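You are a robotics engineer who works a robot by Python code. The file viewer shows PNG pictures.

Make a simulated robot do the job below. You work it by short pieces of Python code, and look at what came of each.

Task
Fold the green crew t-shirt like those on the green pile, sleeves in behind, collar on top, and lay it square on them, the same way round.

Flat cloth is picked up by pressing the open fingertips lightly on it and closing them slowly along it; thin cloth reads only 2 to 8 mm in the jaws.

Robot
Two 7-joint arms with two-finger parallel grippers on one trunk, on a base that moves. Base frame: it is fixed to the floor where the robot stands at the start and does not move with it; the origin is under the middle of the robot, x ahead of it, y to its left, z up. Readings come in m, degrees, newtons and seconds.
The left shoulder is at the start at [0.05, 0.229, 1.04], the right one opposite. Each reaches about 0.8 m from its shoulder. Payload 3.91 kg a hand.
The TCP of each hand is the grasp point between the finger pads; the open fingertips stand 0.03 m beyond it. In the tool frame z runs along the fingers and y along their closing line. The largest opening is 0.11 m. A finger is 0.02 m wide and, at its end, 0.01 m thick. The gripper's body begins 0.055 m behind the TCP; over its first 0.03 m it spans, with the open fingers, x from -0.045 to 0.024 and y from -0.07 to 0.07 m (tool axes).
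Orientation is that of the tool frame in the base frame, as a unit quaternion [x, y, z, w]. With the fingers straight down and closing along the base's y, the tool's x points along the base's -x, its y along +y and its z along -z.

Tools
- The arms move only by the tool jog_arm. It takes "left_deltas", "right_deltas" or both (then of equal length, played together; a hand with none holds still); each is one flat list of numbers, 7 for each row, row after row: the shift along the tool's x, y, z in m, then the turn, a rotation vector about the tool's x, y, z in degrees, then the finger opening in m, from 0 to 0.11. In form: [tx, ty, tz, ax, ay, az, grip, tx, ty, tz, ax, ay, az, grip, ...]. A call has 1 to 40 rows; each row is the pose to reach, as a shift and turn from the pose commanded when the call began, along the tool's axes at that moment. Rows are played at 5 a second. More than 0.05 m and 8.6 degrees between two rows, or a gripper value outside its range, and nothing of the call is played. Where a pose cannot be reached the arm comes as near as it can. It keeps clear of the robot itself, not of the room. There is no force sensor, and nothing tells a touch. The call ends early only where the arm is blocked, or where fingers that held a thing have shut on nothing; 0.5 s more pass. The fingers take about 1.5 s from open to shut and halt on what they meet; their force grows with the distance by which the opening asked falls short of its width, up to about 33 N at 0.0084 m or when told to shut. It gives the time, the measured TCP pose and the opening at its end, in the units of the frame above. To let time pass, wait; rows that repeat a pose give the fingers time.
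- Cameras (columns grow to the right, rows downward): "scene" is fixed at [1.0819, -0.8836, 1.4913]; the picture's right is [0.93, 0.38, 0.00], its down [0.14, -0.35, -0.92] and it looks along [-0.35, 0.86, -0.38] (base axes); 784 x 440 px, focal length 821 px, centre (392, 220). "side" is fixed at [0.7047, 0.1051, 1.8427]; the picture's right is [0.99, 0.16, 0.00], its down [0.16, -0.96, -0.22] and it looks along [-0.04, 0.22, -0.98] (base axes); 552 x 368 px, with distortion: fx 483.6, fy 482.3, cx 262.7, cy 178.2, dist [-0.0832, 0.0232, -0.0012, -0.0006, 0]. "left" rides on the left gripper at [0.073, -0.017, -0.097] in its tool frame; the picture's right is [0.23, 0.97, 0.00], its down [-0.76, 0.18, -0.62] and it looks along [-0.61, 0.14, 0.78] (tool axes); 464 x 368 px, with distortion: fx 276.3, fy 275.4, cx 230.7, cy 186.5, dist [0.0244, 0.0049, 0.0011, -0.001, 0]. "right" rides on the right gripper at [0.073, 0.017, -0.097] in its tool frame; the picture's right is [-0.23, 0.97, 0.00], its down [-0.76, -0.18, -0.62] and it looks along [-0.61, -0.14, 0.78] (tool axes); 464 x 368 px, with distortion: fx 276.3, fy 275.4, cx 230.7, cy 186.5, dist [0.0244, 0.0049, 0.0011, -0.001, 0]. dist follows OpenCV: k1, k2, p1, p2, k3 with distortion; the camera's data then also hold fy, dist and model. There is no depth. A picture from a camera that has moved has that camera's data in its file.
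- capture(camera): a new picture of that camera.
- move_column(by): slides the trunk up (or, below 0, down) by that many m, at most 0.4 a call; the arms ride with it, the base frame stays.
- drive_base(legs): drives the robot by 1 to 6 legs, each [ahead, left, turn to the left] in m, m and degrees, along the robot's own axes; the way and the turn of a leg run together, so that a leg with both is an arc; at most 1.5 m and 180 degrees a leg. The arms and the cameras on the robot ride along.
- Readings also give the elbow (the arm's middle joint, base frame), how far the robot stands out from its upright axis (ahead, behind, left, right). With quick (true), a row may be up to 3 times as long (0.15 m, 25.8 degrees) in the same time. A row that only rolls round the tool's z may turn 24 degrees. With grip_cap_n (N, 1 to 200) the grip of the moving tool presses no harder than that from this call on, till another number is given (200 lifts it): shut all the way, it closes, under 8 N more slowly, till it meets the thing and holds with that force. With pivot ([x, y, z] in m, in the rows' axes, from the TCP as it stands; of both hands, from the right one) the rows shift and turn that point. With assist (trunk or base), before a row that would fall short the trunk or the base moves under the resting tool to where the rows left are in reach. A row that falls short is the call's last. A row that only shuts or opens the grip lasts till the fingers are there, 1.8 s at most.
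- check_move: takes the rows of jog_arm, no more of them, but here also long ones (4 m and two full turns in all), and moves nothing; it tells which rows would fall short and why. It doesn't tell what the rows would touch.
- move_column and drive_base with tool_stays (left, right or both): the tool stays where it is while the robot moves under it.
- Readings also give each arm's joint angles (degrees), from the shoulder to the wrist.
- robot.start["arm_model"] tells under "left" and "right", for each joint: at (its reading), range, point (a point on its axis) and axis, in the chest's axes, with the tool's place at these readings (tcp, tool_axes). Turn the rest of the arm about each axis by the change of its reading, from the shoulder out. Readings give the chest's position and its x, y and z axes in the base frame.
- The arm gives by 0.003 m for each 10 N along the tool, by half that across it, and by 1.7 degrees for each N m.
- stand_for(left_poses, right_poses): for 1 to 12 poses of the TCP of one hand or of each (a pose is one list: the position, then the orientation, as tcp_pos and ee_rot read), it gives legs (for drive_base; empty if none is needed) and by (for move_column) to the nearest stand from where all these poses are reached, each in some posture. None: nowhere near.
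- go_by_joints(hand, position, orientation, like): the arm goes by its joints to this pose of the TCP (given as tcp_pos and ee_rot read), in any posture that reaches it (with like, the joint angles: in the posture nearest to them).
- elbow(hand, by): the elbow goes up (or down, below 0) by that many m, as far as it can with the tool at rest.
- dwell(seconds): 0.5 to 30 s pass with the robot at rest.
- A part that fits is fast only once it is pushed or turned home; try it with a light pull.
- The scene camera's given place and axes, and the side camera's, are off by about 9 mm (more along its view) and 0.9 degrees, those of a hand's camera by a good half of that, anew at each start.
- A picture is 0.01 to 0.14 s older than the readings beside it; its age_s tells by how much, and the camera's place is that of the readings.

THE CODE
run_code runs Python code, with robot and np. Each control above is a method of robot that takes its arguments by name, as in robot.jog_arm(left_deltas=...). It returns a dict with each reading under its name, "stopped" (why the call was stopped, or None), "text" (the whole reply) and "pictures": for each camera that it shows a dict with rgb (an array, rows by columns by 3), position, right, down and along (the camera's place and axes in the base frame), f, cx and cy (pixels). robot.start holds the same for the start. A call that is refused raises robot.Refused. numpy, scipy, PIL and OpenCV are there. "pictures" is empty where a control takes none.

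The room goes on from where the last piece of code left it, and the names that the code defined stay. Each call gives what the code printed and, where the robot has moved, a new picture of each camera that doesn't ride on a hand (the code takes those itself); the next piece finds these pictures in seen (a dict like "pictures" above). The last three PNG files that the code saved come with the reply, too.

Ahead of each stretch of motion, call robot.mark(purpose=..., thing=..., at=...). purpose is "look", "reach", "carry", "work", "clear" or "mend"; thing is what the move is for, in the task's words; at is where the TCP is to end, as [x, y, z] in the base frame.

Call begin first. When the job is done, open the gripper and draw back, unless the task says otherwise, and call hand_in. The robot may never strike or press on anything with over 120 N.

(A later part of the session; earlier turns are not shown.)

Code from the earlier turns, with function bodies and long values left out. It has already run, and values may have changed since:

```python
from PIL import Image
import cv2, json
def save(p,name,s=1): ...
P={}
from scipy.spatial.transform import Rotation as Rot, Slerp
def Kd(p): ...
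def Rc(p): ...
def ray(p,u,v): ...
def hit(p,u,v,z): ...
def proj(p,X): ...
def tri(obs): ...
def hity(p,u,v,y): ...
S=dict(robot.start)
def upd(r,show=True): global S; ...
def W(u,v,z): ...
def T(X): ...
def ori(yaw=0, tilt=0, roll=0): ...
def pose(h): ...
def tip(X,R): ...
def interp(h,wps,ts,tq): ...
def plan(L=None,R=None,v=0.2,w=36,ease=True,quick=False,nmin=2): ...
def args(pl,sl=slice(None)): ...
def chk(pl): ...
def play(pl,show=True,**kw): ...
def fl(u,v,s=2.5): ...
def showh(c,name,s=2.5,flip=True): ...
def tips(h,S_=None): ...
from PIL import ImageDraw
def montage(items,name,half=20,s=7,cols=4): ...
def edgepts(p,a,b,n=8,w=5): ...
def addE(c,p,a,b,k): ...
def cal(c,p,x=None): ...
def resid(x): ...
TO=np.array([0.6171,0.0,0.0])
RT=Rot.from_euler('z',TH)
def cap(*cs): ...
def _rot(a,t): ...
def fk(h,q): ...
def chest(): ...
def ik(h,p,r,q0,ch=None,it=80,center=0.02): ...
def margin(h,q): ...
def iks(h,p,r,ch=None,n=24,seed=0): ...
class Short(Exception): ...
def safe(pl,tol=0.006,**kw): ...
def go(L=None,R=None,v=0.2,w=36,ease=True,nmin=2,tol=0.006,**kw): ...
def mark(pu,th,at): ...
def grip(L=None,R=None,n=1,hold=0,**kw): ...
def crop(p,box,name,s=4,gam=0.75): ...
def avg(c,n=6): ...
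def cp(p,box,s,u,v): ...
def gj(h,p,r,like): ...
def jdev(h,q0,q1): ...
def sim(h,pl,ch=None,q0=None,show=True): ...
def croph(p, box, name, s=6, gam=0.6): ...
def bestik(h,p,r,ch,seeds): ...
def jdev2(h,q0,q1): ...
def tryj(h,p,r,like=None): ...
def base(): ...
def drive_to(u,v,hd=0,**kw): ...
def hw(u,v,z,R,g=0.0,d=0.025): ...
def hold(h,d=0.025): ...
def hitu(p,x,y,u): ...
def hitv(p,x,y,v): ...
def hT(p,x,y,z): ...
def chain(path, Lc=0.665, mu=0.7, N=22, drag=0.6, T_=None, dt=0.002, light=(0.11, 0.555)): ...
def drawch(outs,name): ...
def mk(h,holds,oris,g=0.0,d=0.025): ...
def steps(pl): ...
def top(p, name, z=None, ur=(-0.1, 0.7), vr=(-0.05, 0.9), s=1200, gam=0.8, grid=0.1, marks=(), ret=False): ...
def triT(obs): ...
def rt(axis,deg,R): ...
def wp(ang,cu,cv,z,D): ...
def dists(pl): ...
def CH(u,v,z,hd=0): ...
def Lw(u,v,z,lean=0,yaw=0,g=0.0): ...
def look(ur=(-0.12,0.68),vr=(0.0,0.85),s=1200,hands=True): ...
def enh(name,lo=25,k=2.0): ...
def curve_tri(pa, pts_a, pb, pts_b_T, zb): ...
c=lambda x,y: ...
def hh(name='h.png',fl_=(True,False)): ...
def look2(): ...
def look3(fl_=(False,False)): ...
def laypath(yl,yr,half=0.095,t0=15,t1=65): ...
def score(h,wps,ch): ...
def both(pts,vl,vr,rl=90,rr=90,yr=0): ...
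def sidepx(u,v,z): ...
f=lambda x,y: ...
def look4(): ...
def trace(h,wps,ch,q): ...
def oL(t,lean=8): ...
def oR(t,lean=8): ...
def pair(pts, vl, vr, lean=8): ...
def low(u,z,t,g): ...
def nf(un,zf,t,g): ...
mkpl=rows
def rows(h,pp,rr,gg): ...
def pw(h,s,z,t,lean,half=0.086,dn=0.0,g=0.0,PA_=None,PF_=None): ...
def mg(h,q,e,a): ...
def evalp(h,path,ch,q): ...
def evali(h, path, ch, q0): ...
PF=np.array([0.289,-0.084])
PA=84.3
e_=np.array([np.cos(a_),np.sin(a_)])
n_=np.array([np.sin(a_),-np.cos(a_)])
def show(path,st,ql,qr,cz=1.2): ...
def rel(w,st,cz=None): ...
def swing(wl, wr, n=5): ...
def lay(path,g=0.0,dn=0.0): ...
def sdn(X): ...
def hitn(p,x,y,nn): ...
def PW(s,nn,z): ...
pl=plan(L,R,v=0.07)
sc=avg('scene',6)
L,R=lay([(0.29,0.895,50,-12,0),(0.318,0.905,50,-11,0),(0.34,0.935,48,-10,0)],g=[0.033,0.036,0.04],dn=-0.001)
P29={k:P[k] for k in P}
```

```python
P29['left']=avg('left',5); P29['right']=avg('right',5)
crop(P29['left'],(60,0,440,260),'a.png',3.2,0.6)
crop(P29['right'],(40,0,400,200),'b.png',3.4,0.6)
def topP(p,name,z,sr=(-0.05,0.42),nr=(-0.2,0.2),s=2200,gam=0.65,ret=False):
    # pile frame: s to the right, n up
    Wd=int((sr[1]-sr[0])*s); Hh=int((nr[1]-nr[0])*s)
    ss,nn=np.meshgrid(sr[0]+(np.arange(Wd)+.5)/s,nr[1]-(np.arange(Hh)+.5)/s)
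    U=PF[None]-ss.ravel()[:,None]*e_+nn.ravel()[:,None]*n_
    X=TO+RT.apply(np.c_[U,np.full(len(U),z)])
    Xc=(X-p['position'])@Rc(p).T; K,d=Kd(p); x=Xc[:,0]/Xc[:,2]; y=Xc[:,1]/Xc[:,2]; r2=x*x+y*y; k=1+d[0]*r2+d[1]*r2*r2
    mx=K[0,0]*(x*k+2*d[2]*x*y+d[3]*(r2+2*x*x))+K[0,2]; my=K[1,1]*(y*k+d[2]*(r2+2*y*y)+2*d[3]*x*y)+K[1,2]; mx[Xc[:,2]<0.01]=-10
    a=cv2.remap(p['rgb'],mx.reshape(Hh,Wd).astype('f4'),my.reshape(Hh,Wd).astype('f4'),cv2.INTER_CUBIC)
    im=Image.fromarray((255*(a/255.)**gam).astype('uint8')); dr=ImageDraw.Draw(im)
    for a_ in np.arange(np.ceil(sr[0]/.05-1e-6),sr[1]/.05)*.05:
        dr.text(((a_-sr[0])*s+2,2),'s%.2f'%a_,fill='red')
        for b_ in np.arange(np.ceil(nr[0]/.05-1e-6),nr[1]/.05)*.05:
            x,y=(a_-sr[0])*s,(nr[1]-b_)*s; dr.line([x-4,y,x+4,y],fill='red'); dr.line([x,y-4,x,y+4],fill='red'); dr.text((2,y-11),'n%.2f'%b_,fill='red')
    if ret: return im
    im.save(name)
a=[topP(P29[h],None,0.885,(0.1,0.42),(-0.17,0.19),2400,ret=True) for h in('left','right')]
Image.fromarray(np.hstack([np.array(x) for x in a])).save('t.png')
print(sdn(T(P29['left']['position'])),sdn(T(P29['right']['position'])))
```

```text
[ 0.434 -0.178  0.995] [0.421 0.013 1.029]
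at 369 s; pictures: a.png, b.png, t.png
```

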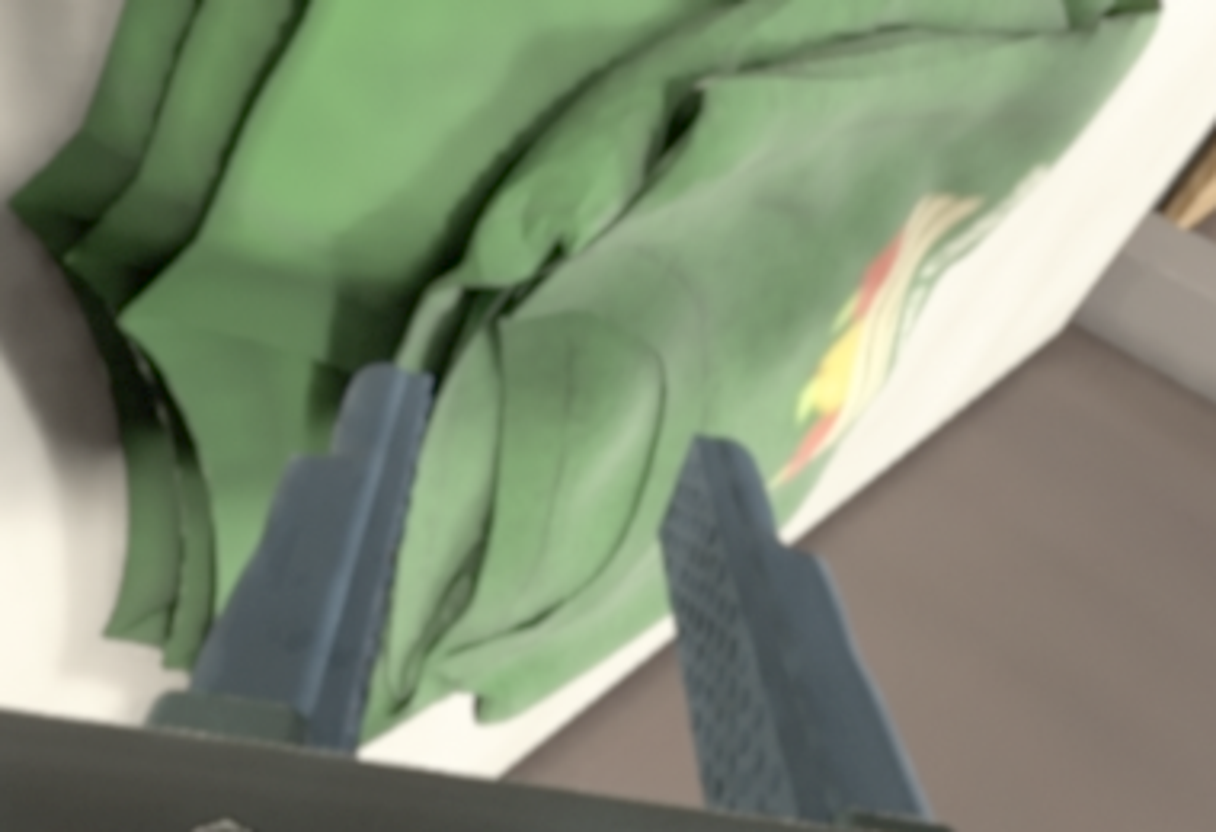

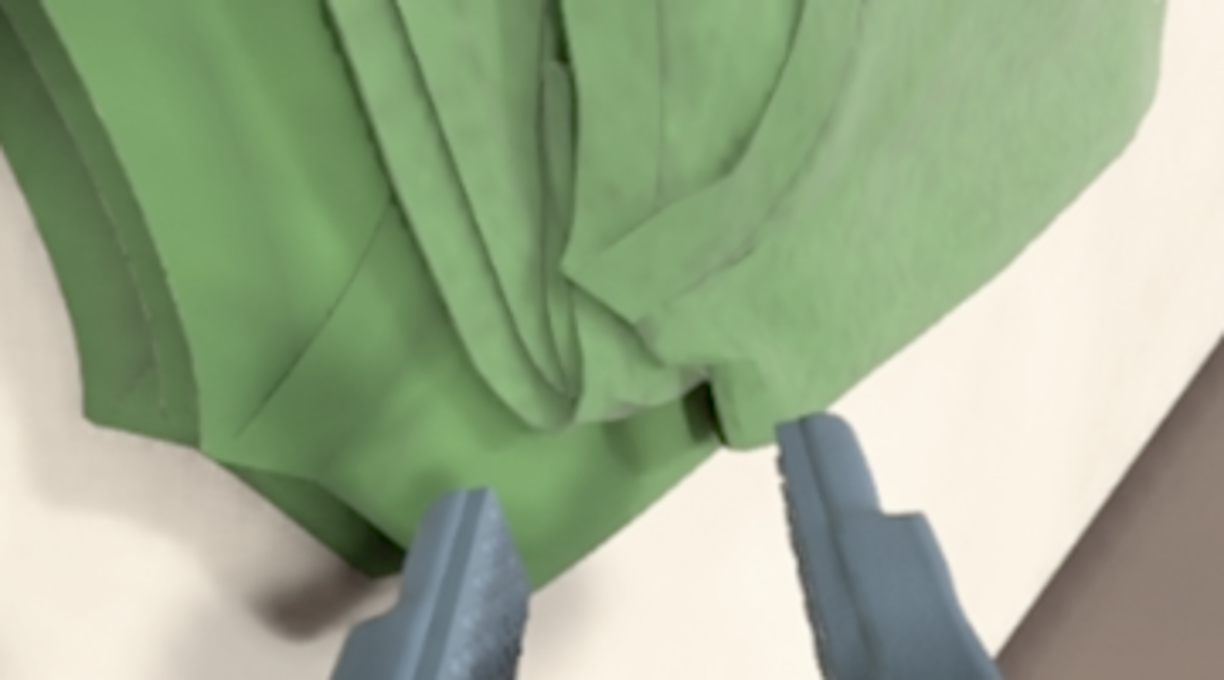

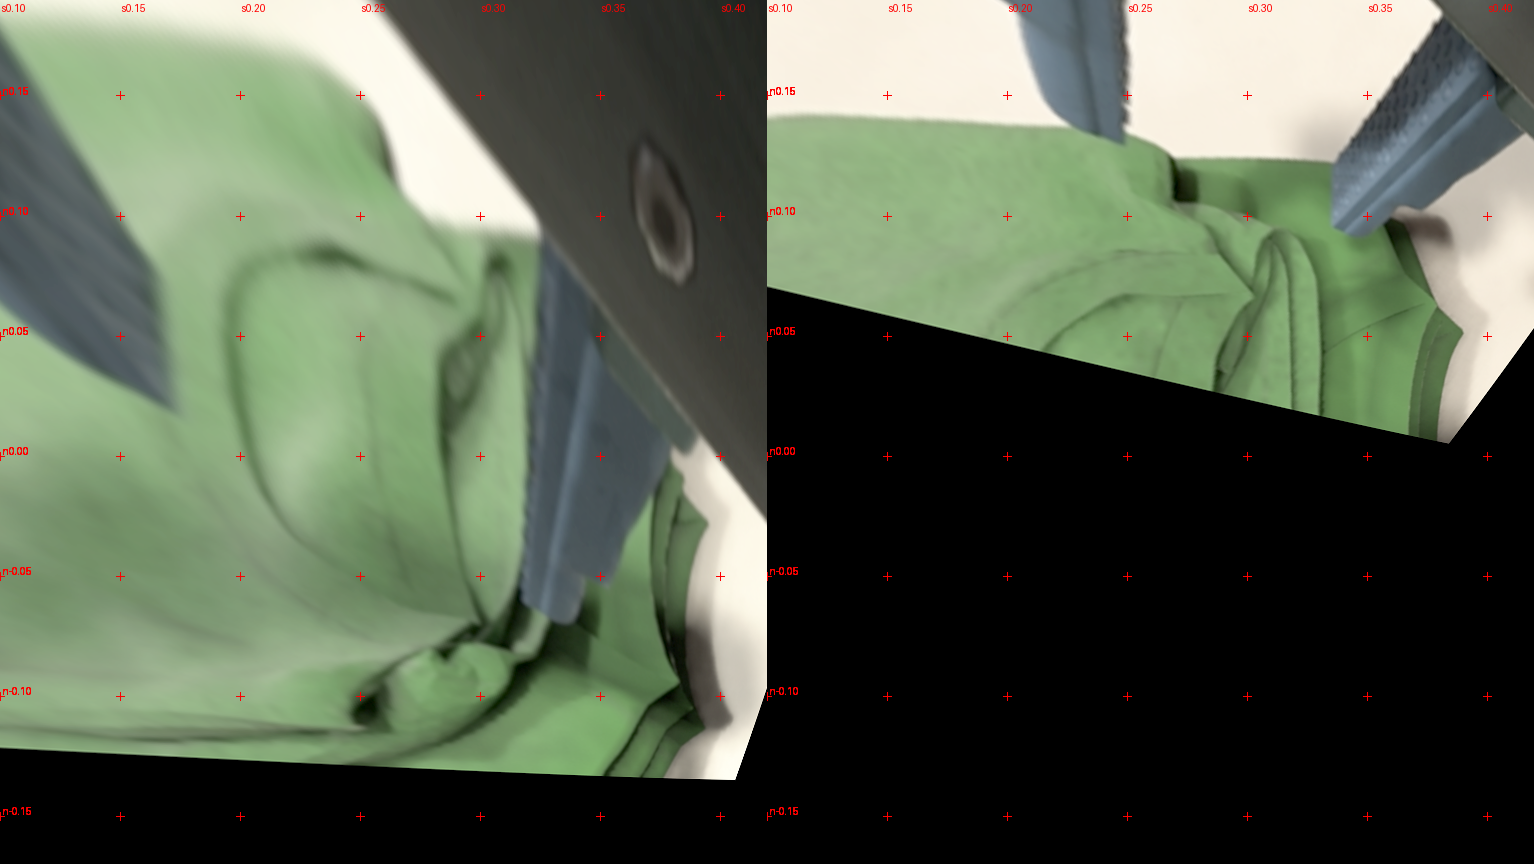

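```python
A=lambda x,y:(P29['left'],60+x/3.2,y/3.2); B=lambda x,y:(P29['right'],40+x/3.4,y/3.4)
for nm,a,b in[('my far neck tip',(432,660),(563,268)),('my far shoulder',(482,720),(728,445)),('hem far corner',(400,705),(565,420)),('pile low neck tip',(105,635),(85,415)),('pile mid neck tip',(165,665),(160,435)),('front neck kink',(545,617),(735,172))]:
    X,e=tri([A(*a),B(*b)]); print(nm,sdn(T(X)),e)
for nm,a in[('my near neck tip',(498,320)),('near shoulder',(703,82)),('near shoulder low',(655,165)),('hem near corner',(470,275)),('pile top near neck tip',(117,322)),('near fold corner',(1160,10))]:
    print(nm,[sdn(hT(*A(*a),z)) for z in(0.86,0.875,0.89,0.905)])
print('pile top far neck tip',[sdn(hT(*B(203,450),z)) for z in(0.85,0.86,0.875)])
print('fold corner scene',[sdn(hT(P['scene'],398,404,z)) for z in(0.89,0.9,0.91)])
```

```text
my far neck tip [0.296 0.068 0.882] [array([-2.5,  0.3]), array([ 3.6, -2. ])]
my far shoulder [0.269 0.122 0.891] [array([-2.6,  0.2]), array([ 3.7, -1.8])]
hem far corner [0.302 0.099 0.876] [array([-3. ,  0.5]), array([ 4.1, -2.4])]
pile low neck tip [0.372 0.07  0.813] [array([-2.7,  1.1]), array([ 3.4, -2.1])]
pile mid neck tip [0.364 0.075 0.83 ] [array([-4.3,  1.8]), array([ 5.5, -3.6])]
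front neck kink [0.251 0.066 0.892] [array([-2.5, -0.1]), array([ 3.7, -1.9])]
my near neck tip [array([ 0.269, -0.045,  0.86 ]), array([ 0.287, -0.059,  0.875]), array([ 0.306, -0.074,  0.89 ]), array([ 0.324, -0.089,  0.905])]
near shoulder [array([ 0.207, -0.099,  0.86 ]), array([ 0.232, -0.107,  0.875]), array([ 0.257, -0.116,  0.89 ]), array([ 0.282, -0.125,  0.905])]
near shoulder low [array([ 0.217, -0.078,  0.86 ]), array([ 0.241, -0.089,  0.875]), array([ 0.265, -0.1  ,  0.89 ]), array([ 0.289, -0.111,  0.905])]
hem near corner [array([ 0.283, -0.062,  0.86 ]), array([ 0.3  , -0.075,  0.875]), array([ 0.317, -0.087,  0.89 ]), array([ 0.333, -0.1  ,  0.905])]
pile top near neck tip [array([ 0.372, -0.075,  0.86 ]), array([ 0.379, -0.086,  0.875]), array([ 0.385, -0.098,  0.89 ]), array([ 0.392, -0.109,  0.905])]
near fold corner [array([-0.243, -0.089,  0.86 ]), array([-0.168, -0.099,  0.875]), array([-0.093, -0.109,  0.89 ]), array([-0.018, -0.119,  0.905])]
pile top far neck tip [array([0.369, 0.075, 0.85 ]), array([0.372, 0.072, 0.86 ]), array([0.376, 0.066, 0.875])]
fold corner scene [array([-0.02 , -0.128,  0.89 ]), array([-0.008, -0.12 ,  0.9  ]), array([ 0.004, -0.112,  0.91 ])]
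at 369 s; pictures: none, as the robot has not moved
```

```python
def pq(s,nn,z,t,roll,g=0.0,yaw=0,lean=0):
    X=PF-e_*s+n_*nn
    R=ori(PA+yaw,t,roll)
    if lean: R=Rot.from_rotvec(np.radians(lean)*RT.apply([e_[0],e_[1],0]))*R   # + : fingertips point toward the robot
    return hw(X[0],X[1],z,R,g,0.03)
for t in(20,30,40):
    print(t)
    trace('left',[pq(0.33,-0.1,0.95,40,60),pq(0.29,-0.115,0.95,t,20),pq(0.27,-0.115,0.93,t,0),pq(0.25,-0.115,0.88,t,0),pq(0.33,-0.12,0.9,t,0)],None,S['left_joint angles'])
    trace('right',[pq(0.33,0.1,0.95,45,120),pq(0.29,0.115,0.95,t,160),pq(0.27,0.115,0.93,t,180),pq(0.25,0.115,0.88,t,180),pq(0.33,0.12,0.9,t,180)],None,S['right_joint angles'])
```

```text
20
   left [ 0.16 -0.4   0.95] [ 103.   -7. -117.   93.   92. -100.  104.] 0.0 0.0 m 15.0 el [ 0.07 -0.29  1.26]
   left [ 0.15 -0.36  0.95] [ 101.   16. -109.  107.   88.  -90.  138.] 0.0 0.0 m 25.0 el [ 0.03 -0.17  1.25]
   left [ 0.15 -0.34  0.93] [  94.   21. -106.  107.   81.  -93.  156.] 0.0 0.0 m 16.0 el [ 0.03 -0.15  1.22]
   left [ 0.15 -0.32  0.88] [  81.   24. -101.  105.   69.  -96.  152.] 0.0 0.0 m 19.0 el [ 0.01 -0.13  1.15]
   left [ 0.14 -0.4   0.9 ] [  87.   11. -104.  103.   78.  -95.  163.] 0.0 0.0 m 9.0 el [ 0.05 -0.19  1.18]
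   right [ 0.36 -0.42  0.95] [ 72.  31. -79.  78. -82.  48. -93.] 0.0 0.0 m 54.0 el [ 0.17 -0.83  1.12]
   right [ 0.37 -0.38  0.95] [ 85.   8. -88.  50. -85.  70. -49.] 0.0 0.0 m 31.0 el [ 0.19 -0.7   1.17]
   right [ 0.38 -0.36  0.93] [ 83.   2. -87.  42. -86.  69. -32.] 0.0 0.0 m 25.0 el [ 0.18 -0.67  1.16]
   right [ 0.38 -0.34  0.88] [ 78.  -7. -86.  25. -88.  66. -41.] 0.0 0.0 m 16.0 el [ 0.16 -0.62  1.14]
   right [ 0.38 -0.42  0.9 ] [ 79.  15. -87.  56. -89.  67. -30.] 0.0 0.0 m 38.0 el [ 0.19 -0.74  1.14]
30
   left [ 0.16 -0.4   0.95] [ 103.   -7. -117.   93.   92. -100.  104.] 0.0 0.0 m 15.0 el [ 0.07 -0.29  1.26]
   left [ 0.15 -0.36  0.95] [ 104.    8. -115.  104.   89.  -94.  142.] 0.0 0.0 m 21.0 el [ 0.05 -0.21  1.26]
   left [ 0.15 -0.34  0.93] [  98.   13. -112.  105.   82.  -96.  161.] 0.0 0.0 m 11.0 el [ 0.05 -0.19  1.23]
   left [ 0.15 -0.32  0.88] [  84.   18. -107.  102.   68. -101.  157.] 0.0 0.0 m 14.0 el [ 0.03 -0.16  1.16]
   left [ 0.14 -0.4   0.9 ] [  91.    3. -111.   99.   80.  -98.  167.] 0.0 0.0 m 5.0 el [ 0.06 -0.24  1.2 ]
   right [ 0.36 -0.42  0.95] [ 72.  31. -79.  78. -82.  48. -93.] 0.0 0.0 m 54.0 el [ 0.17 -0.83  1.12]
   right [ 0.37 -0.38  0.95] [ 81.  15. -84.  59. -85.  62. -50.] 0.0 0.0 m 38.0 el [ 0.19 -0.74  1.15]
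   right [ 0.38 -0.36  0.93] [ 79.  10. -84.  52. -86.  61. -32.] 0.0 0.0 m 33.0 el [ 0.18 -0.71  1.14]
   right [ 0.38 -0.34  0.88] [ 74.   3. -83.  40. -86.  57. -38.] 0.0 0.0 m 26.0 el [ 0.17 -0.68  1.12]
   right [ 0.38 -0.42  0.9 ] [ 75.  21. -83.  63. -88.  59. -33.] 0.0 0.0 m 44.0 el [ 0.18 -0.77  1.12]
40
   left [ 0.16 -0.4   0.95] [ 103.   -7. -117.   93.   92. -100.  104.] 0.0 0.0 m 15.0 el [ 0.07 -0.29  1.26]
   left [ 0.15 -0.36  0.95] [ 105.    0. -119.  101.   90.  -98.  145.] 0.0 0.0 m 17.0 el [ 0.06 -0.25  1.27]
   left [ 0.15 -0.34  0.93] [  99.    5. -118.  101.   83. -100.  164.] 0.0 0.0 m 8.0 el [ 0.06 -0.23  1.24]
   left [ 0.15 -0.32  0.88] [  86.   10. -113.   99.   69. -105.  161.] 0.0 0.0 m 10.0 el [ 0.05 -0.2   1.17]
   left [ 0.14 -0.4   0.9 ] [  93.   -5. -116.   94.   83. -102.  169.] 0.0 0.0 m 3.0 el [ 0.07 -0.28  1.2 ]
   right [ 0.36 -0.42  0.95] [ 72.  31. -79.  78. -82.  48. -93.] 0.0 0.0 m 54.0 el [ 0.17 -0.83  1.12]
   right [ 0.37 -0.38  0.95] [ 76.  20. -80.  64. -83.  54. -53.] 0.0 0.0 m 43.0 el [ 0.19 -0.77  1.13]
   right [ 0.38 -0.36  0.93] [ 74.  16. -80.  59. -84.  52. -36.] 0.0 0.0 m 39.0 el [ 0.18 -0.74  1.12]
   right [ 0.38 -0.34  0.88] [ 70.   9. -80.  48. -83.  49. -42.] 0.0 0.0 m 32.0 el [ 0.17 -0.71  1.1 ]
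   right [ 0.38 -0.42  0.9 ] [ 69.  25. -78.  66. -84.  51. -39.] 0.0 0.0 m 48.0 el [ 0.17 -0.8   1.1 ]
at 369 s; pictures: none, as the robot has not moved
```

```python
L=[pq(0.32,-0.105,0.985,45,130,0.042),pq(0.265,-0.115,1.02,40,180,0.045)]
R=[pq(0.32,0.105,0.985,45,130,0.042),pq(0.265,0.115,1.02,40,180,0.045)]
pl=plan(L,R,v=0.12,w=40); _=sim('left',pl); _=sim('right',pl)
mark('reach','shoulder corners of the folded green t-shirt',pq(0.25,-0.115,0.885,35,180)[0])
safe(pl,0.012)
P30={h:avg(h,4) for h in('left','right')}; P.update(P30); hh(fl_=(False,False))
a=[topP(P30[h],None,0.89,(-0.03,0.38),(-0.2,0.2),2000,ret=True) for h in('left','right')]
Image.fromarray(np.hstack([np.array(x) for x in a])).save('t.png')
print(sdn(T(P30['left']['position'])),sdn(T(P30['right']['position'])))
```

```text
0 [ 101.  -12. -121.   93.   83. -102.   74.] 0.0 0.0 [ 0.66 -0.32  1.25]
4 [ 108.   -8. -118.   95.   94. -102.   40.] 0.0 0.0 [ 0.65 -0.3   1.28]
8 [ 114.   -2. -118.  100.   97. -100.    6.] 0.0 0.0 [ 0.64 -0.27  1.31]
12 [ 116.    5. -118.  105.   97.  -98.  -21.] 0.0 0.0 [ 0.63 -0.23  1.33]
0 [  72.   35.  -82.   83.  -80.   42. -120.] 0.0 0.0 [ 0.7  -0.86  1.12]
4 [ 76.  31. -79.  78. -81.  50. -87.] 0.0 0.0 [ 0.71 -0.84  1.13]
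8 [ 81.  24. -80.  70. -81.  55. -54.] 0.0 0.0 [ 0.73 -0.8   1.16]
12 [ 84.  17. -80.  61. -80.  58. -30.] 0.0 0.0 [ 0.73 -0.76  1.17]
t 372.9 stopped None base [0.3397, -0.523, 9.4] chest [0.3384, -0.5236, 1.1996] out [0.67, 0.3, 0.31, 0.36]
  left [0.7276, -0.3686, 1.0437] [0.726, 0.596, 0.264, -0.218] open 0.0432 q [114.2, 6.3, -116.1, 104.4, 95.2, -100.5, -20.7] el [0.6311, -0.2272, 1.3181]
  right [0.9527, -0.4135, 1.0428] [0.725, 0.598, 0.265, -0.216] open 0.0428 q [89.8, 16.9, -92.0, 61.1, -69.1, 52.7, -32.6] el [0.735, -0.7621, 1.1979]
  err left [ 0.0004 -0.0003  0.0007] 0.3 T [ 0.1467 -0.3557  1.0437]
  err right [ 0.      0.0004 -0.0002] 0.4 T [ 0.3752 -0.3779  1.0428]
   ["left joints allow a turn about the tool's z of: [150.0, -190.0]", "right joints allow a turn about the tool's z of: [240.0, -140.0]"]
[ 0.293 -0.132  1.16 ] [0.289 0.132 1.16 ]
at 373 s; pictures: scene, side, h.png, t.png
```

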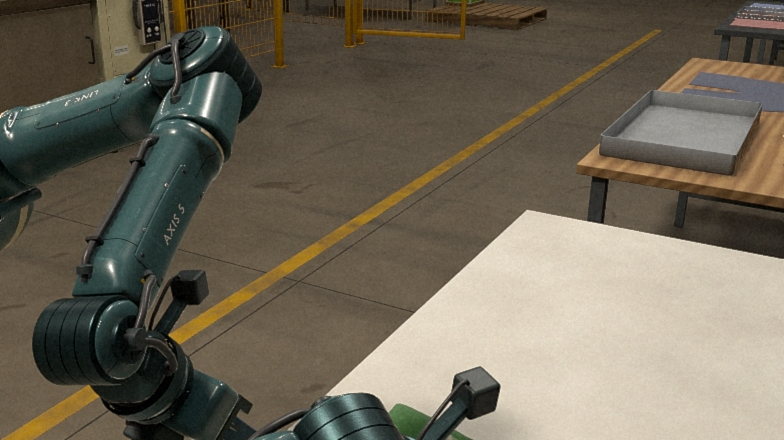

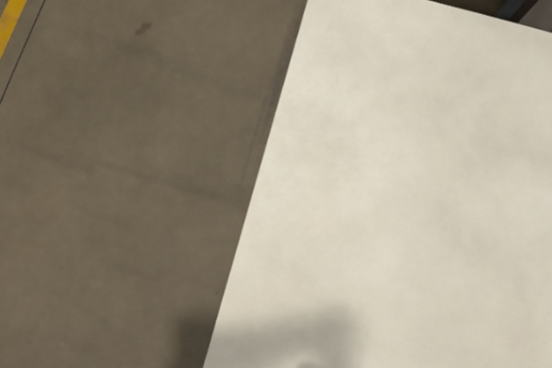

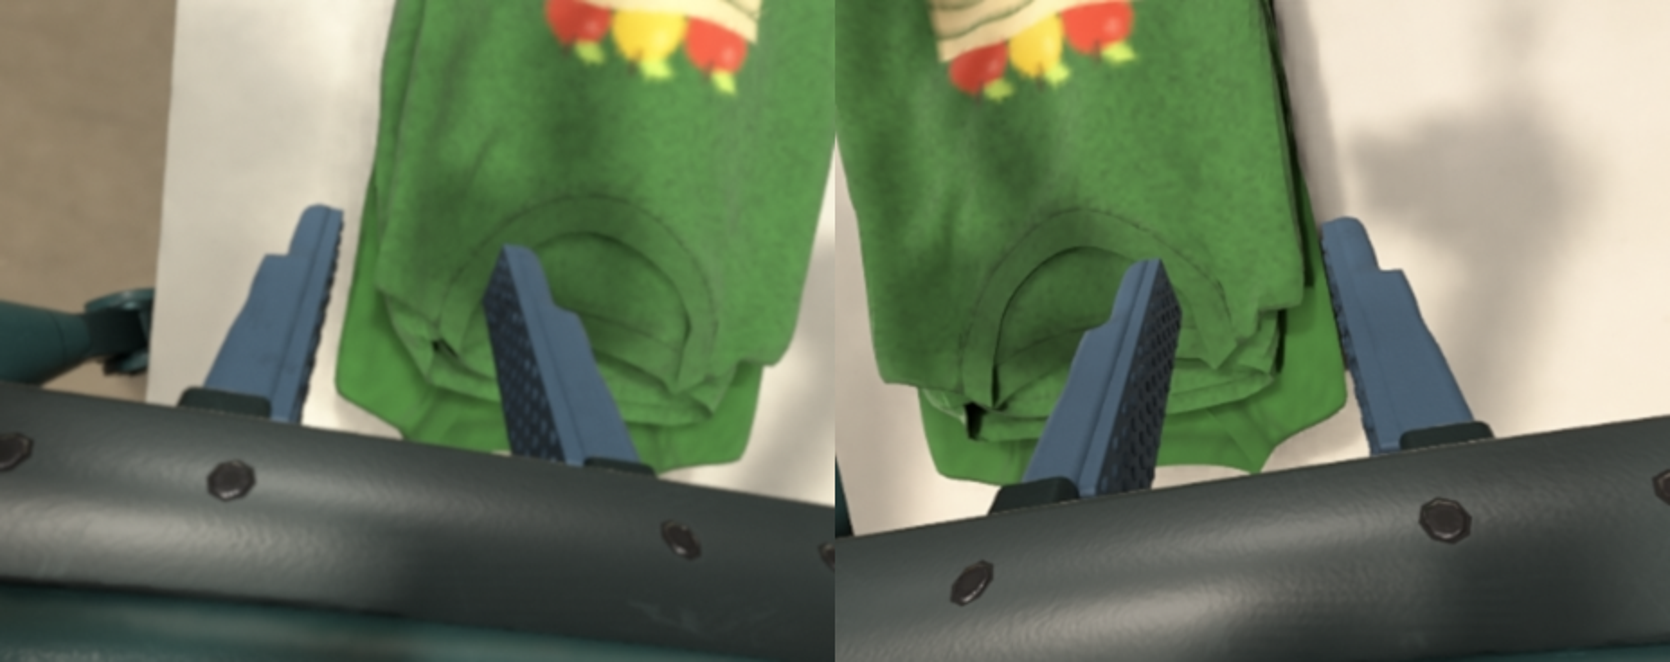

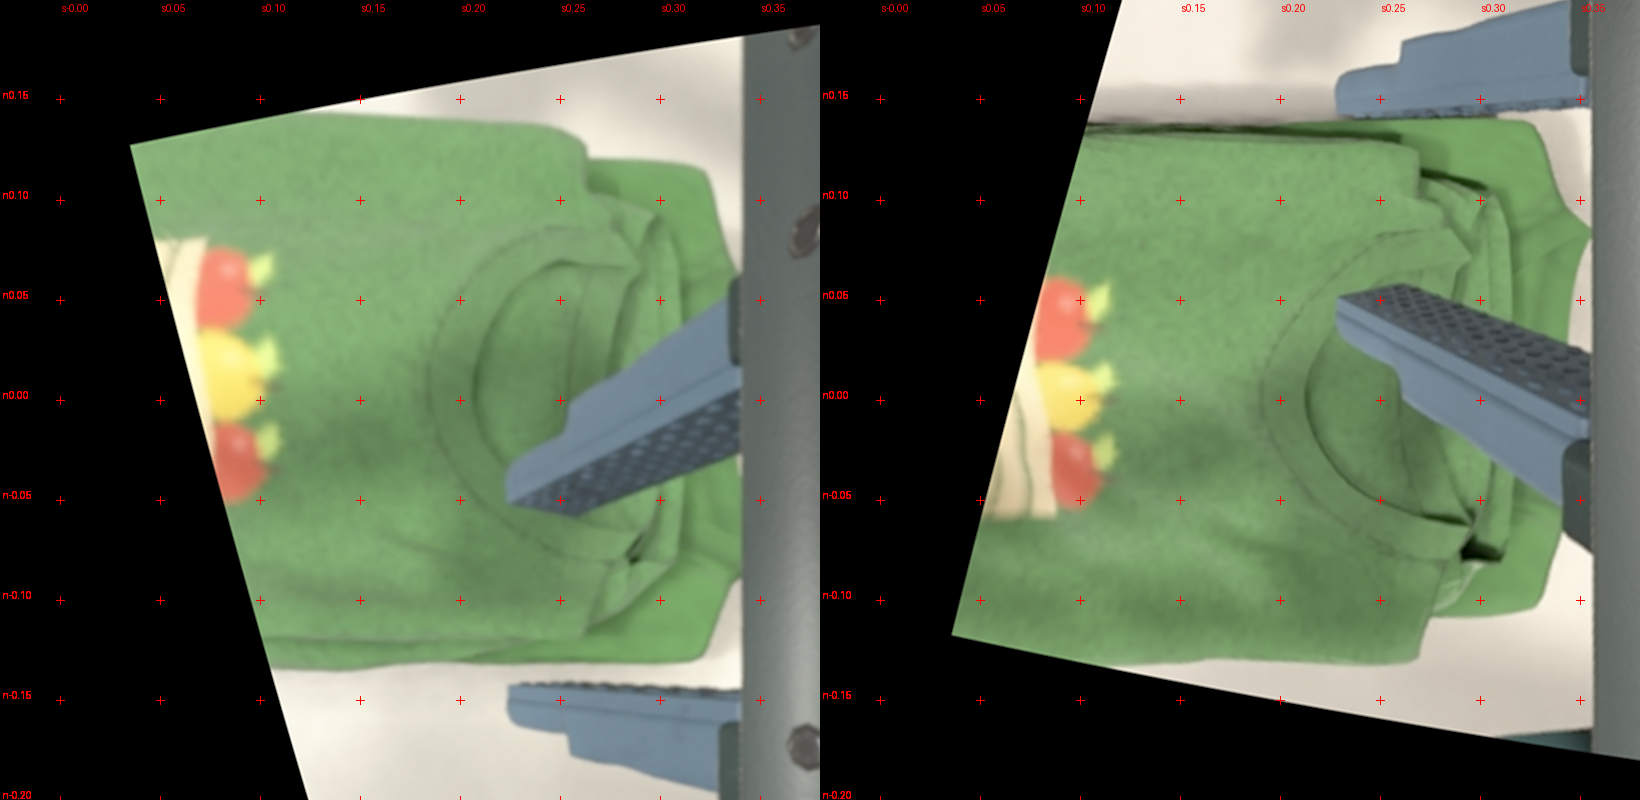

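```python
def rect(p,z,sr,nr,s,ds=0):
    Wd=int(round((sr[1]-sr[0])*s)); Hh=int(round((nr[1]-nr[0])*s))
    ss,nn=np.meshgrid(sr[0]+ds+(np.arange(Wd)+.5)/s,nr[1]-(np.arange(Hh)+.5)/s)
    U=PF[None]-ss.ravel()[:,None]*e_+nn.ravel()[:,None]*n_
    X=TO+RT.apply(np.c_[U,np.full(len(U),z)])
    Xc=(X-p['position'])@Rc(p).T; K,d=Kd(p); x=Xc[:,0]/Xc[:,2]; y=Xc[:,1]/Xc[:,2]; r2=x*x+y*y; k=1+d[0]*r2+d[1]*r2*r2
    mx=K[0,0]*(x*k+2*d[2]*x*y+d[3]*(r2+2*x*x))+K[0,2]; my=K[1,1]*(y*k+d[2]*(r2+2*y*y)+2*d[3]*x*y)+K[1,2]
    g=np.log(p['rgb'][...,1].astype('f4')+5)
    a=cv2.remap(g,mx.reshape(Hh,Wd).astype('f4'),my.reshape(Hh,Wd).astype('f4'),cv2.INTER_CUBIC)
    return np.clip(cv2.GaussianBlur(a,(0,0),0.9)-cv2.GaussianBlur(a,(0,0),3.5),-0.05,0.05)
def sweep(pa,pb,sr,nr,zs,dss,s=1000,win=17):
    best=None
    for z in zs:
        A_=rect(pa,z,sr,nr,s)
        for ds in dss:
            B_=rect(pb,z,sr,nr,s,ds); f=lambda x:cv2.boxFilter(x,-1,(win,win))
            c=f(A_*B_)/np.sqrt(f(A_*A_)*f(B_*B_)+1e-14)
            if best is None: best=c.copy(); Z=np.full(c.shape,z); D=np.full(c.shape,ds)
            m=c>best; best[m]=c[m]; Z[m]=z; D[m]=ds
    return best,Z,D
P30={h:avg(h,10) for h in('left','right')}
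sr=(0.1,0.33); nr=(-0.14,0.14)
C,Z,D=sweep(P30['left'],P30['right'],sr,nr,np.arange(0.85,0.925,0.001),np.arange(0.002,0.0085,0.001))
print('      '+' '.join('%5.2f'%x for x in np.arange(0.12,0.33,0.015)))
for nn in np.arange(0.12,-0.125,-0.015):
    i=int((nr[1]-nn)*1000); print('%5.3f '%nn+' '.join(('%5.3f'%Z[i,int((x-sr[0])*1000)] if C[i,int((x-sr[0])*1000)]>0.62 else '  -  ') for x in np.arange(0.12,0.33,0.015)))
A=lambda x,y:(P30['left'],x/1.8,y/1.8); B=lambda x,y:(P30['right'],(x-835)/1.8,y/1.8)
for nm,a,b in[('near corner',(378,290),(885,380)),('far corner',(778,362),(1302,303)),('pile near corner',(338,390),(940,472)),('pile far corner',(745,458),(1346,403))]:
    X,e=tri([A(*a),B(*b)]); print(nm,sdn(T(X)),e)
```

```text
0.12  0.14  0.15  0.17  0.18  0.20  0.21  0.23  0.24  0.26  0.27  0.29  0.30  0.32  0.33
Traceback (most recent call last):
  File "code186", line 26, in <module>
    i=int((nr[1]-nn)*1000); print('%5.3f '%nn+' '.join(('%5.3f'%Z[i,int((x-sr[0])*1000)] if C[i,int((x-sr[0])*1000)]>0.62 else '  -  ') for x in np.arange(0.12,0.33,0.015)))
                                              ~~~~~~~~^^^^^^^^^^^^^^^^^^^^^^^^^^^^^^^^^^^^^^^^^^^^^^^^^^^^^^^^^^^^^^^^^^^^^^^^^^^^^^^^^^^^^^^^^^^^^^^^^^^^^^^^^^^^^^^^^^^^^^
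  File "code186", line 26, in <genexpr>
    i=int((nr[1]-nn)*1000); print('%5.3f '%nn+' '.join(('%5.3f'%Z[i,int((x-sr[0])*1000)] if C[i,int((x-sr[0])*1000)]>0.62 else '  -  ') for x in np.arange(0.12,0.33,0.015)))
                                                                                            ~^^^^^^^^^^^^^^^^^^^^^^^
IndexError: index 230 is out of bounds for axis 1 with size 230
at 373 s; pictures: none, as the robot has not moved
```

```python
xs=np.arange(0.12,0.32,0.014)
print('       '+' '.join('%5.3f'%x for x in xs))
for nn in np.arange(0.13,-0.125,-0.0125):
    i=int((nr[1]-nn)*1000); print('%6.3f '%nn+' '.join(('%5.3f'%Z[i,int((x-sr[0])*1000)] if C[i,int((x-sr[0])*1000)]>0.6 else '  -  ') for x in xs))
A=lambda x,y:(P30['left'],x/1.8,y/1.8); B=lambda x,y:(P30['right'],(x-835)/1.8,y/1.8)
for nm,a,b in[('near corner',(378,290),(885,380)),('far corner',(778,362),(1302,303)),('pile near corner',(338,390),(940,472)),('pile far corner',(745,458),(1346,403))]:
    X,e=tri([A(*a),B(*b)]); print(nm,sdn(T(X)),e)
crop(P30['left'],(170,100,300,250),'a.png',6,0.6); crop(P30['right'],(190,100,320,270),'b.png',6,0.6)
```

```text
0.120 0.134 0.148 0.162 0.176 0.190 0.204 0.218 0.232 0.246 0.260 0.274 0.288 0.302 0.316
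 0.130 0.900 0.903 0.905   -   0.910 0.912 0.894 0.894   -   0.892   -   0.881 0.868   -   0.876
 0.118 0.903 0.903 0.910 0.912   -   0.913 0.916 0.921 0.923 0.923 0.925 0.896 0.899 0.901 0.866
 0.105 0.900 0.899 0.900 0.899 0.898 0.899 0.899 0.900 0.898   -   0.894   -   0.881   -   0.863
 0.093 0.899 0.898 0.898 0.898 0.897 0.897 0.898 0.898 0.896 0.893 0.892 0.888 0.884 0.872 0.862
 0.080 0.900 0.900 0.899 0.899 0.898 0.899 0.899 0.889 0.873 0.894 0.892 0.888 0.885 0.873 0.860
 0.068 0.903 0.901 0.901 0.901 0.902 0.902 0.901 0.902 0.899 0.902 0.918 0.891 0.884 0.873 0.859
 0.055 0.905 0.905 0.904 0.903 0.903 0.903 0.903 0.904   -     -     -     -   0.874 0.873 0.878
 0.043 0.907 0.906 0.905 0.904 0.903 0.903 0.903 0.904   -     -     -     -     -     -     -  
 0.030 0.904 0.904 0.904 0.904 0.903 0.902 0.901 0.907 0.906   -     -     -     -     -     -  
 0.018 0.898 0.900   -   0.902 0.901 0.899 0.896 0.905   -     -     -     -     -     -     -  
 0.005 0.897 0.896 0.896 0.897 0.899 0.896 0.894 0.889 0.890 0.891   -     -     -     -     -  
-0.007 0.896 0.895 0.895 0.894 0.892 0.892 0.890 0.891 0.891 0.891   -     -     -     -     -  
-0.020 0.896 0.895 0.894 0.892 0.890 0.890 0.889 0.890 0.891   -     -     -     -     -     -  
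-0.032 0.895 0.895 0.893 0.890 0.888 0.887 0.888 0.892   -     -     -     -     -     -     -  
-0.045 0.894 0.893 0.891 0.889 0.887 0.887 0.888   -     -     -     -     -     -     -   0.886
-0.057 0.893 0.891 0.889 0.888 0.887 0.886 0.887 0.888   -   0.888   -   0.885   -   0.876 0.878
-0.070 0.892 0.890 0.889 0.890 0.889 0.887 0.887 0.888 0.888 0.888 0.887 0.887 0.915 0.879 0.862
-0.082 0.891 0.890 0.889 0.891 0.891 0.885 0.888 0.889 0.890 0.890 0.890 0.891 0.915   -   0.869
-0.095 0.898 0.899 0.853 0.855 0.895 0.895   -   0.900 0.899 0.896   -   0.889 0.885   -   0.880
-0.107 0.905   -   0.852 0.915 0.915 0.913 0.911   -     -     -     -     -     -   0.868 0.866
-0.120   -   0.850 0.896 0.913 0.914 0.917 0.920 0.922 0.924 0.925   -   0.881   -   0.880 0.862
near corner [ 0.266 -0.117  0.902] [array([-0.4,  2.4]), array([-0.6, -2.1])]
far corner [0.265 0.125 0.895] [array([-0.7,  3.8]), array([-1. , -4.2])]
pile near corner [ 0.327 -0.127  0.861] [array([-0.5,  4.1]), array([-0.4, -3.8])]
pile far corner [0.326 0.139 0.868] [array([-0. ,  2.4]), array([-0.6, -2.6])]
at 373 s; pictures: a.png, b.png
```

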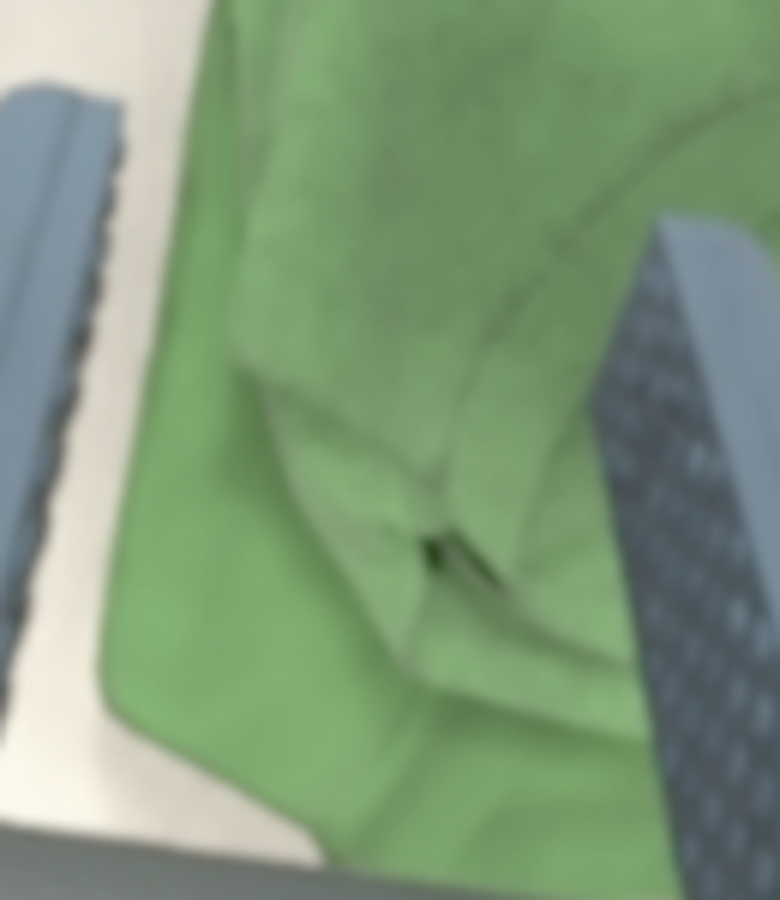

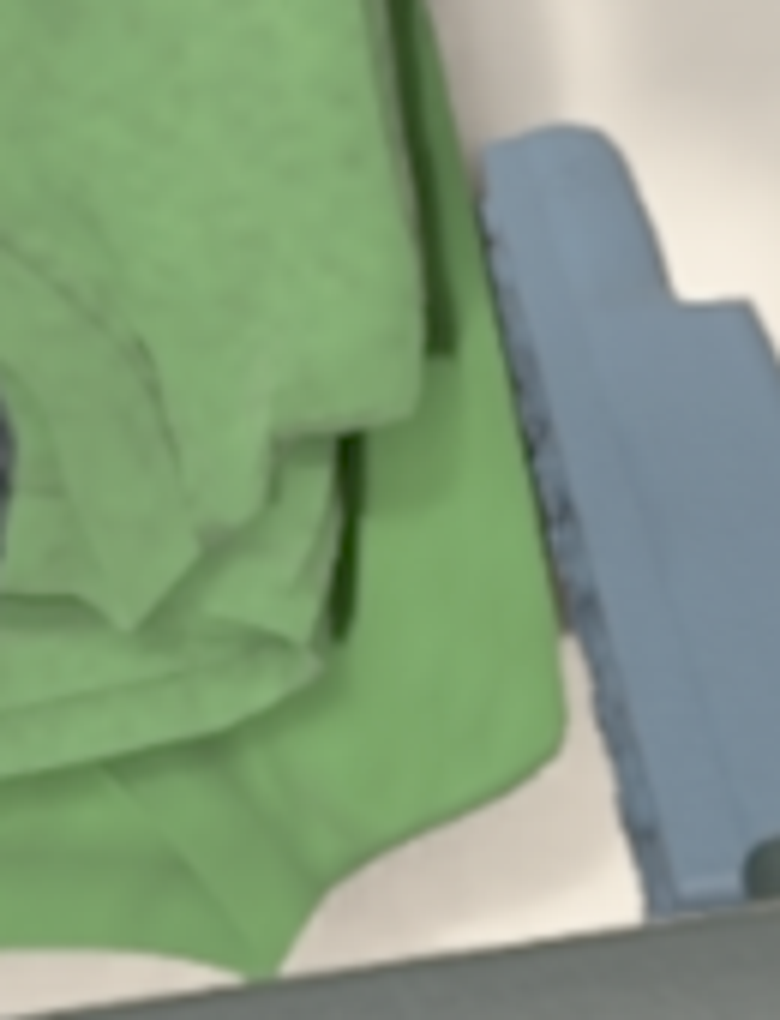

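```python
L=[pq(0.256,-0.107,0.95,32,180,0.042,lean=4),pq(0.251,-0.105,0.912,28,180,0.042,lean=6)]
R=[pq(0.256,0.114,0.95,32,180,0.042,lean=-4),pq(0.251,0.113,0.910,28,180,0.042,lean=-6)]
for w in(L[-1],R[-1]): print([sdn(T(w[0]+w[1].apply([0,y,0.03]))) for y in(-0.021,0.021)])
go(L,R,v=0.09,tol=0.01)
P31={h:avg(h,4) for h in('left','right')}; P.update(P31); hh(fl_=(False,False))
a=[topP(P31[h],None,0.897,(0.15,0.36),nr_,3600,ret=True) for h,nr_ in(('left',(-0.19,0.0)),('right',(0.0,0.19)))]
Image.fromarray(np.hstack([np.array(x) for x in a])).save('t.png')
print(sdn(T(P31['left']['position'])),sdn(T(P31['right']['position'])))
```

```text
[array([ 0.251, -0.126,  0.914]), array([ 0.251, -0.084,  0.91 ])]
[array([0.251, 0.092, 0.908]), array([0.251, 0.134, 0.912])]
t 374.9 stopped None base [0.3397, -0.523, 9.4] chest [0.3384, -0.5237, 1.1991] out [0.67, 0.3, 0.34, 0.31]
  left [0.7434, -0.3519, 0.9373] [0.759, 0.603, 0.154, -0.193] open 0.0432 q [101.1, 11.0, -120.6, 97.5, 89.8, -88.1, -28.7] el [0.643, -0.1991, 1.2481]
  right [0.9515, -0.3946, 0.9359] [0.743, 0.622, 0.218, -0.115] open 0.0428 q [84.8, 6.4, -101.3, 51.7, -78.6, 49.8, -28.7] el [0.7319, -0.7059, 1.167]
  err left [-0.0001  0.0001 -0.001 ] 0.2 T [ 0.1608 -0.3375  0.9373]
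  err right [-0.0003 -0.0005 -0.0004] 0.3 T [ 0.3721 -0.3592  0.9359]
   ["left joints allow a turn about the tool's z of: [140.0, -200.0]", "right joints allow a turn about the tool's z of: [210.0, -140.0]"]
[ 0.248 -0.107  1.054] [0.247 0.116 1.053]
at 375 s; pictures: scene, side, h.png, t.png
```

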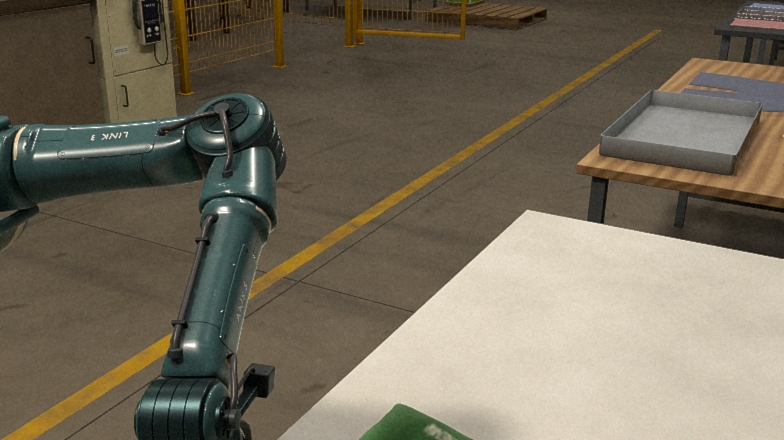

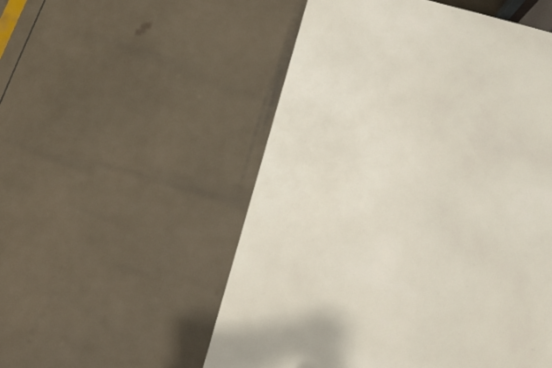

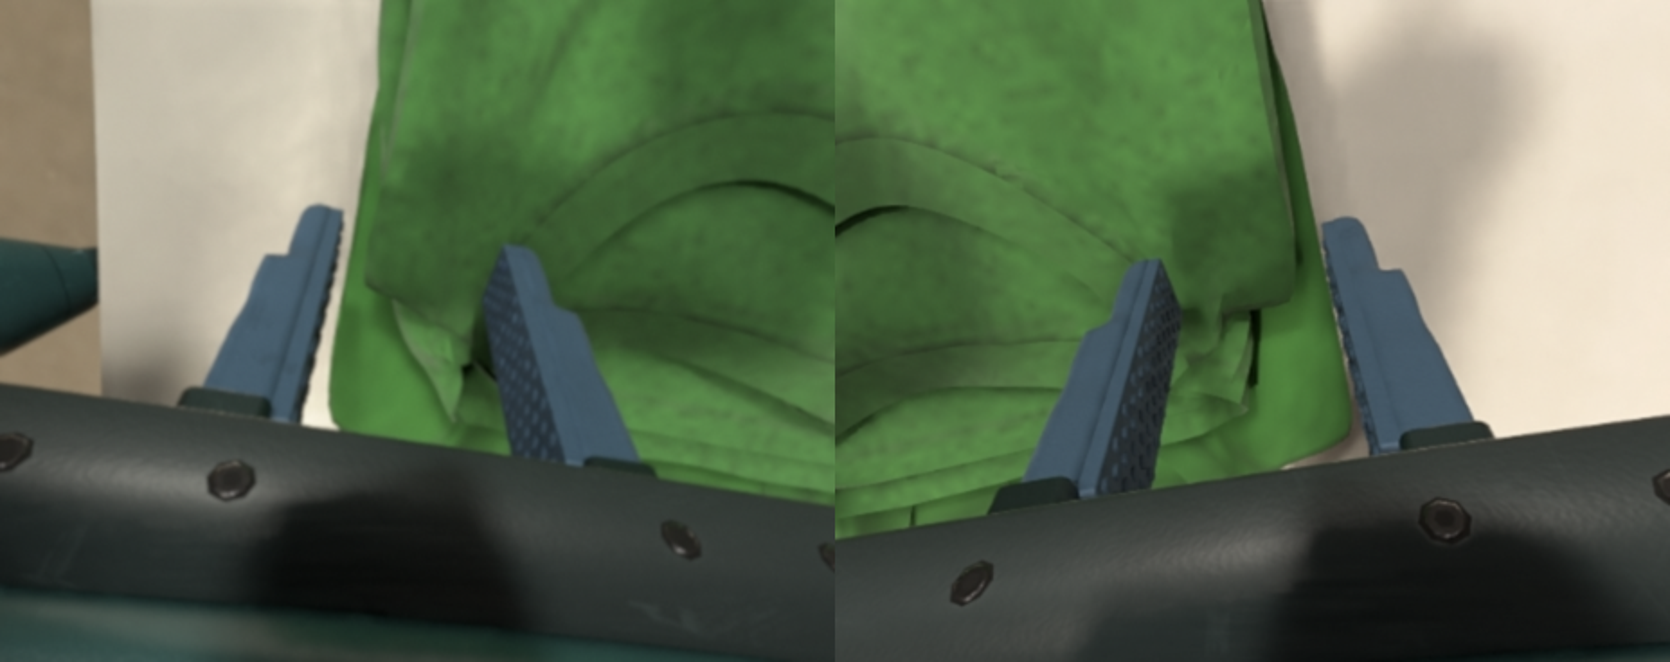

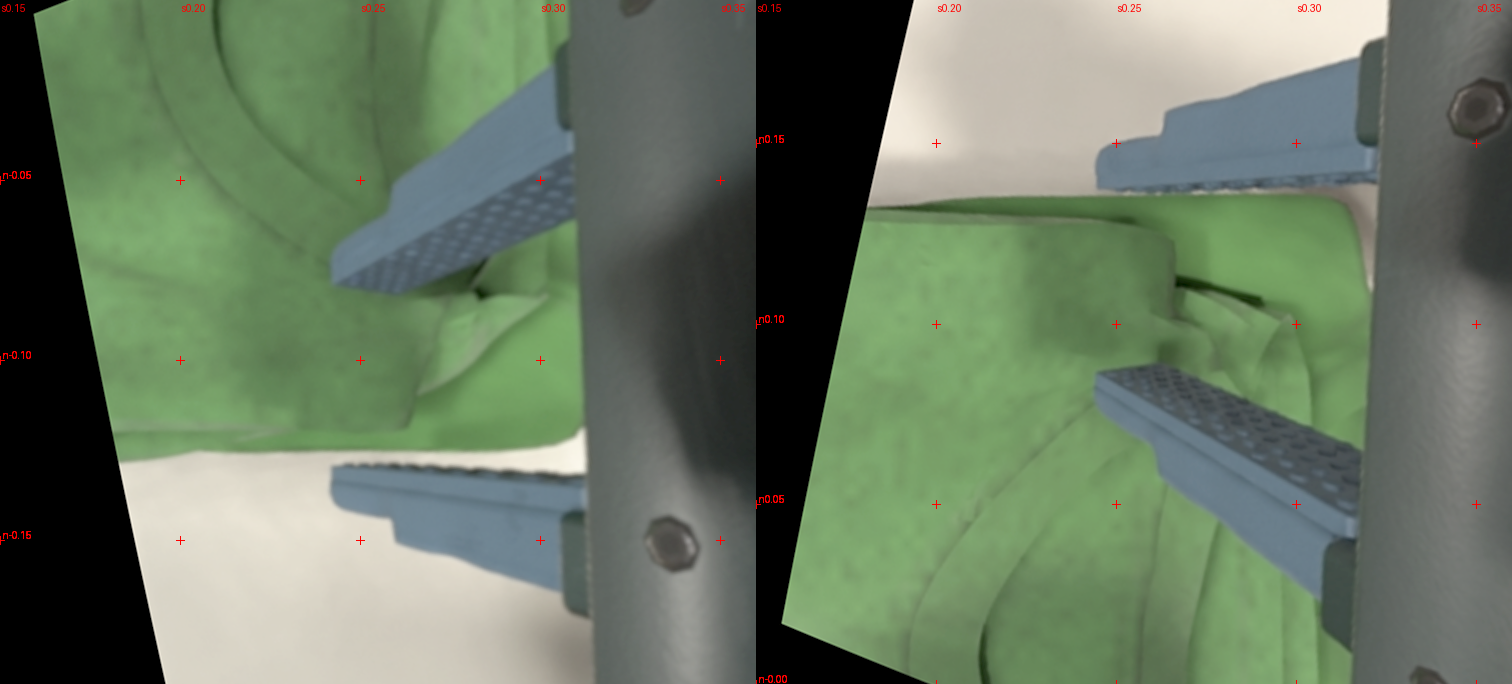

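```python
L=[pq(0.251,-0.105,0.8865,28,180,0.042,lean=6)]; R=[pq(0.251,0.113,0.8845,28,180,0.042,lean=-6)]
go(L,R,v=0.04,tol=0.01)
cap('left','right'); hh('h0.png',fl_=(False,False))
gs=[0.034,0.026,0.018,0.011,0.0]; dz=[0,0.0005,0.001,0.002,0.003]
L=[pq(0.251,-0.105,0.8865+d,28,180,g,lean=6) for g,d in zip(gs,dz)]; R=[pq(0.251,0.113,0.8845+d,28,180,g,lean=-6) for g,d in zip(gs,dz)]
safe(mkpl(left=L,right=R),0.01)
cap('left','right'); hh(fl_=(False,False))
```

```text
t 376.0 stopped None base [0.3397, -0.523, 9.4] chest [0.3386, -0.5236, 1.1991] out [0.67, 0.3, 0.33, 0.31]
  left [0.7435, -0.3516, 0.9134] [0.759, 0.603, 0.154, -0.193] open 0.0432 q [98.3, 10.2, -122.0, 96.0, 87.6, -86.6, -28.0] el [0.6469, -0.202, 1.233]
  right [0.9521, -0.3949, 0.9106] [0.744, 0.622, 0.216, -0.111] open 0.0428 q [82.2, 5.2, -101.9, 49.1, -79.3, 48.2, -30.1] el [0.7289, -0.7001, 1.153]
  err left [-0.      0.0004  0.0006] 0.2 T [ 0.1609 -0.3372  0.9134]
  err right [ 0.0003 -0.0008 -0.0002] 0.5 T [ 0.3728 -0.3595  0.9106]
   ["left joints allow a turn about the tool's z of: [140.0, -200.0]", "right joints allow a turn about the tool's z of: [210.0, -140.0]"]
t 382.3 stopped None base [0.3397, -0.523, 9.4] chest [0.3385, -0.5236, 1.1991] out [0.67, 0.3, 0.33, 0.31]
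  left [0.7436, -0.3522, 0.9158] [0.758, 0.603, 0.158, -0.192] open 0.004 q [98.6, 10.1, -121.9, 96.4, 87.3, -86.8, -27.5] el [0.6469, -0.2028, 1.2342]
  right [0.9509, -0.3939, 0.9137] [0.74, 0.624, 0.221, -0.115] open 0.0043 q [82.3, 5.7, -101.5, 50.0, -79.2, 47.8, -30.4] el [0.73, -0.703, 1.154]
  err left [ 0.0001 -0.0002 -0.    ] 0.4 T [ 0.161  -0.3378  0.9158]
  err right [-0.0009  0.0002 -0.0001] 0.3 T [ 0.3715 -0.3586  0.9137]
   ["left joints allow a turn about the tool's z of: [140.0, -200.0]", "right joints allow a turn about the tool's z of: [210.0, -140.0]"]
at 382 s; pictures: scene, side, h0.png, h.png
```

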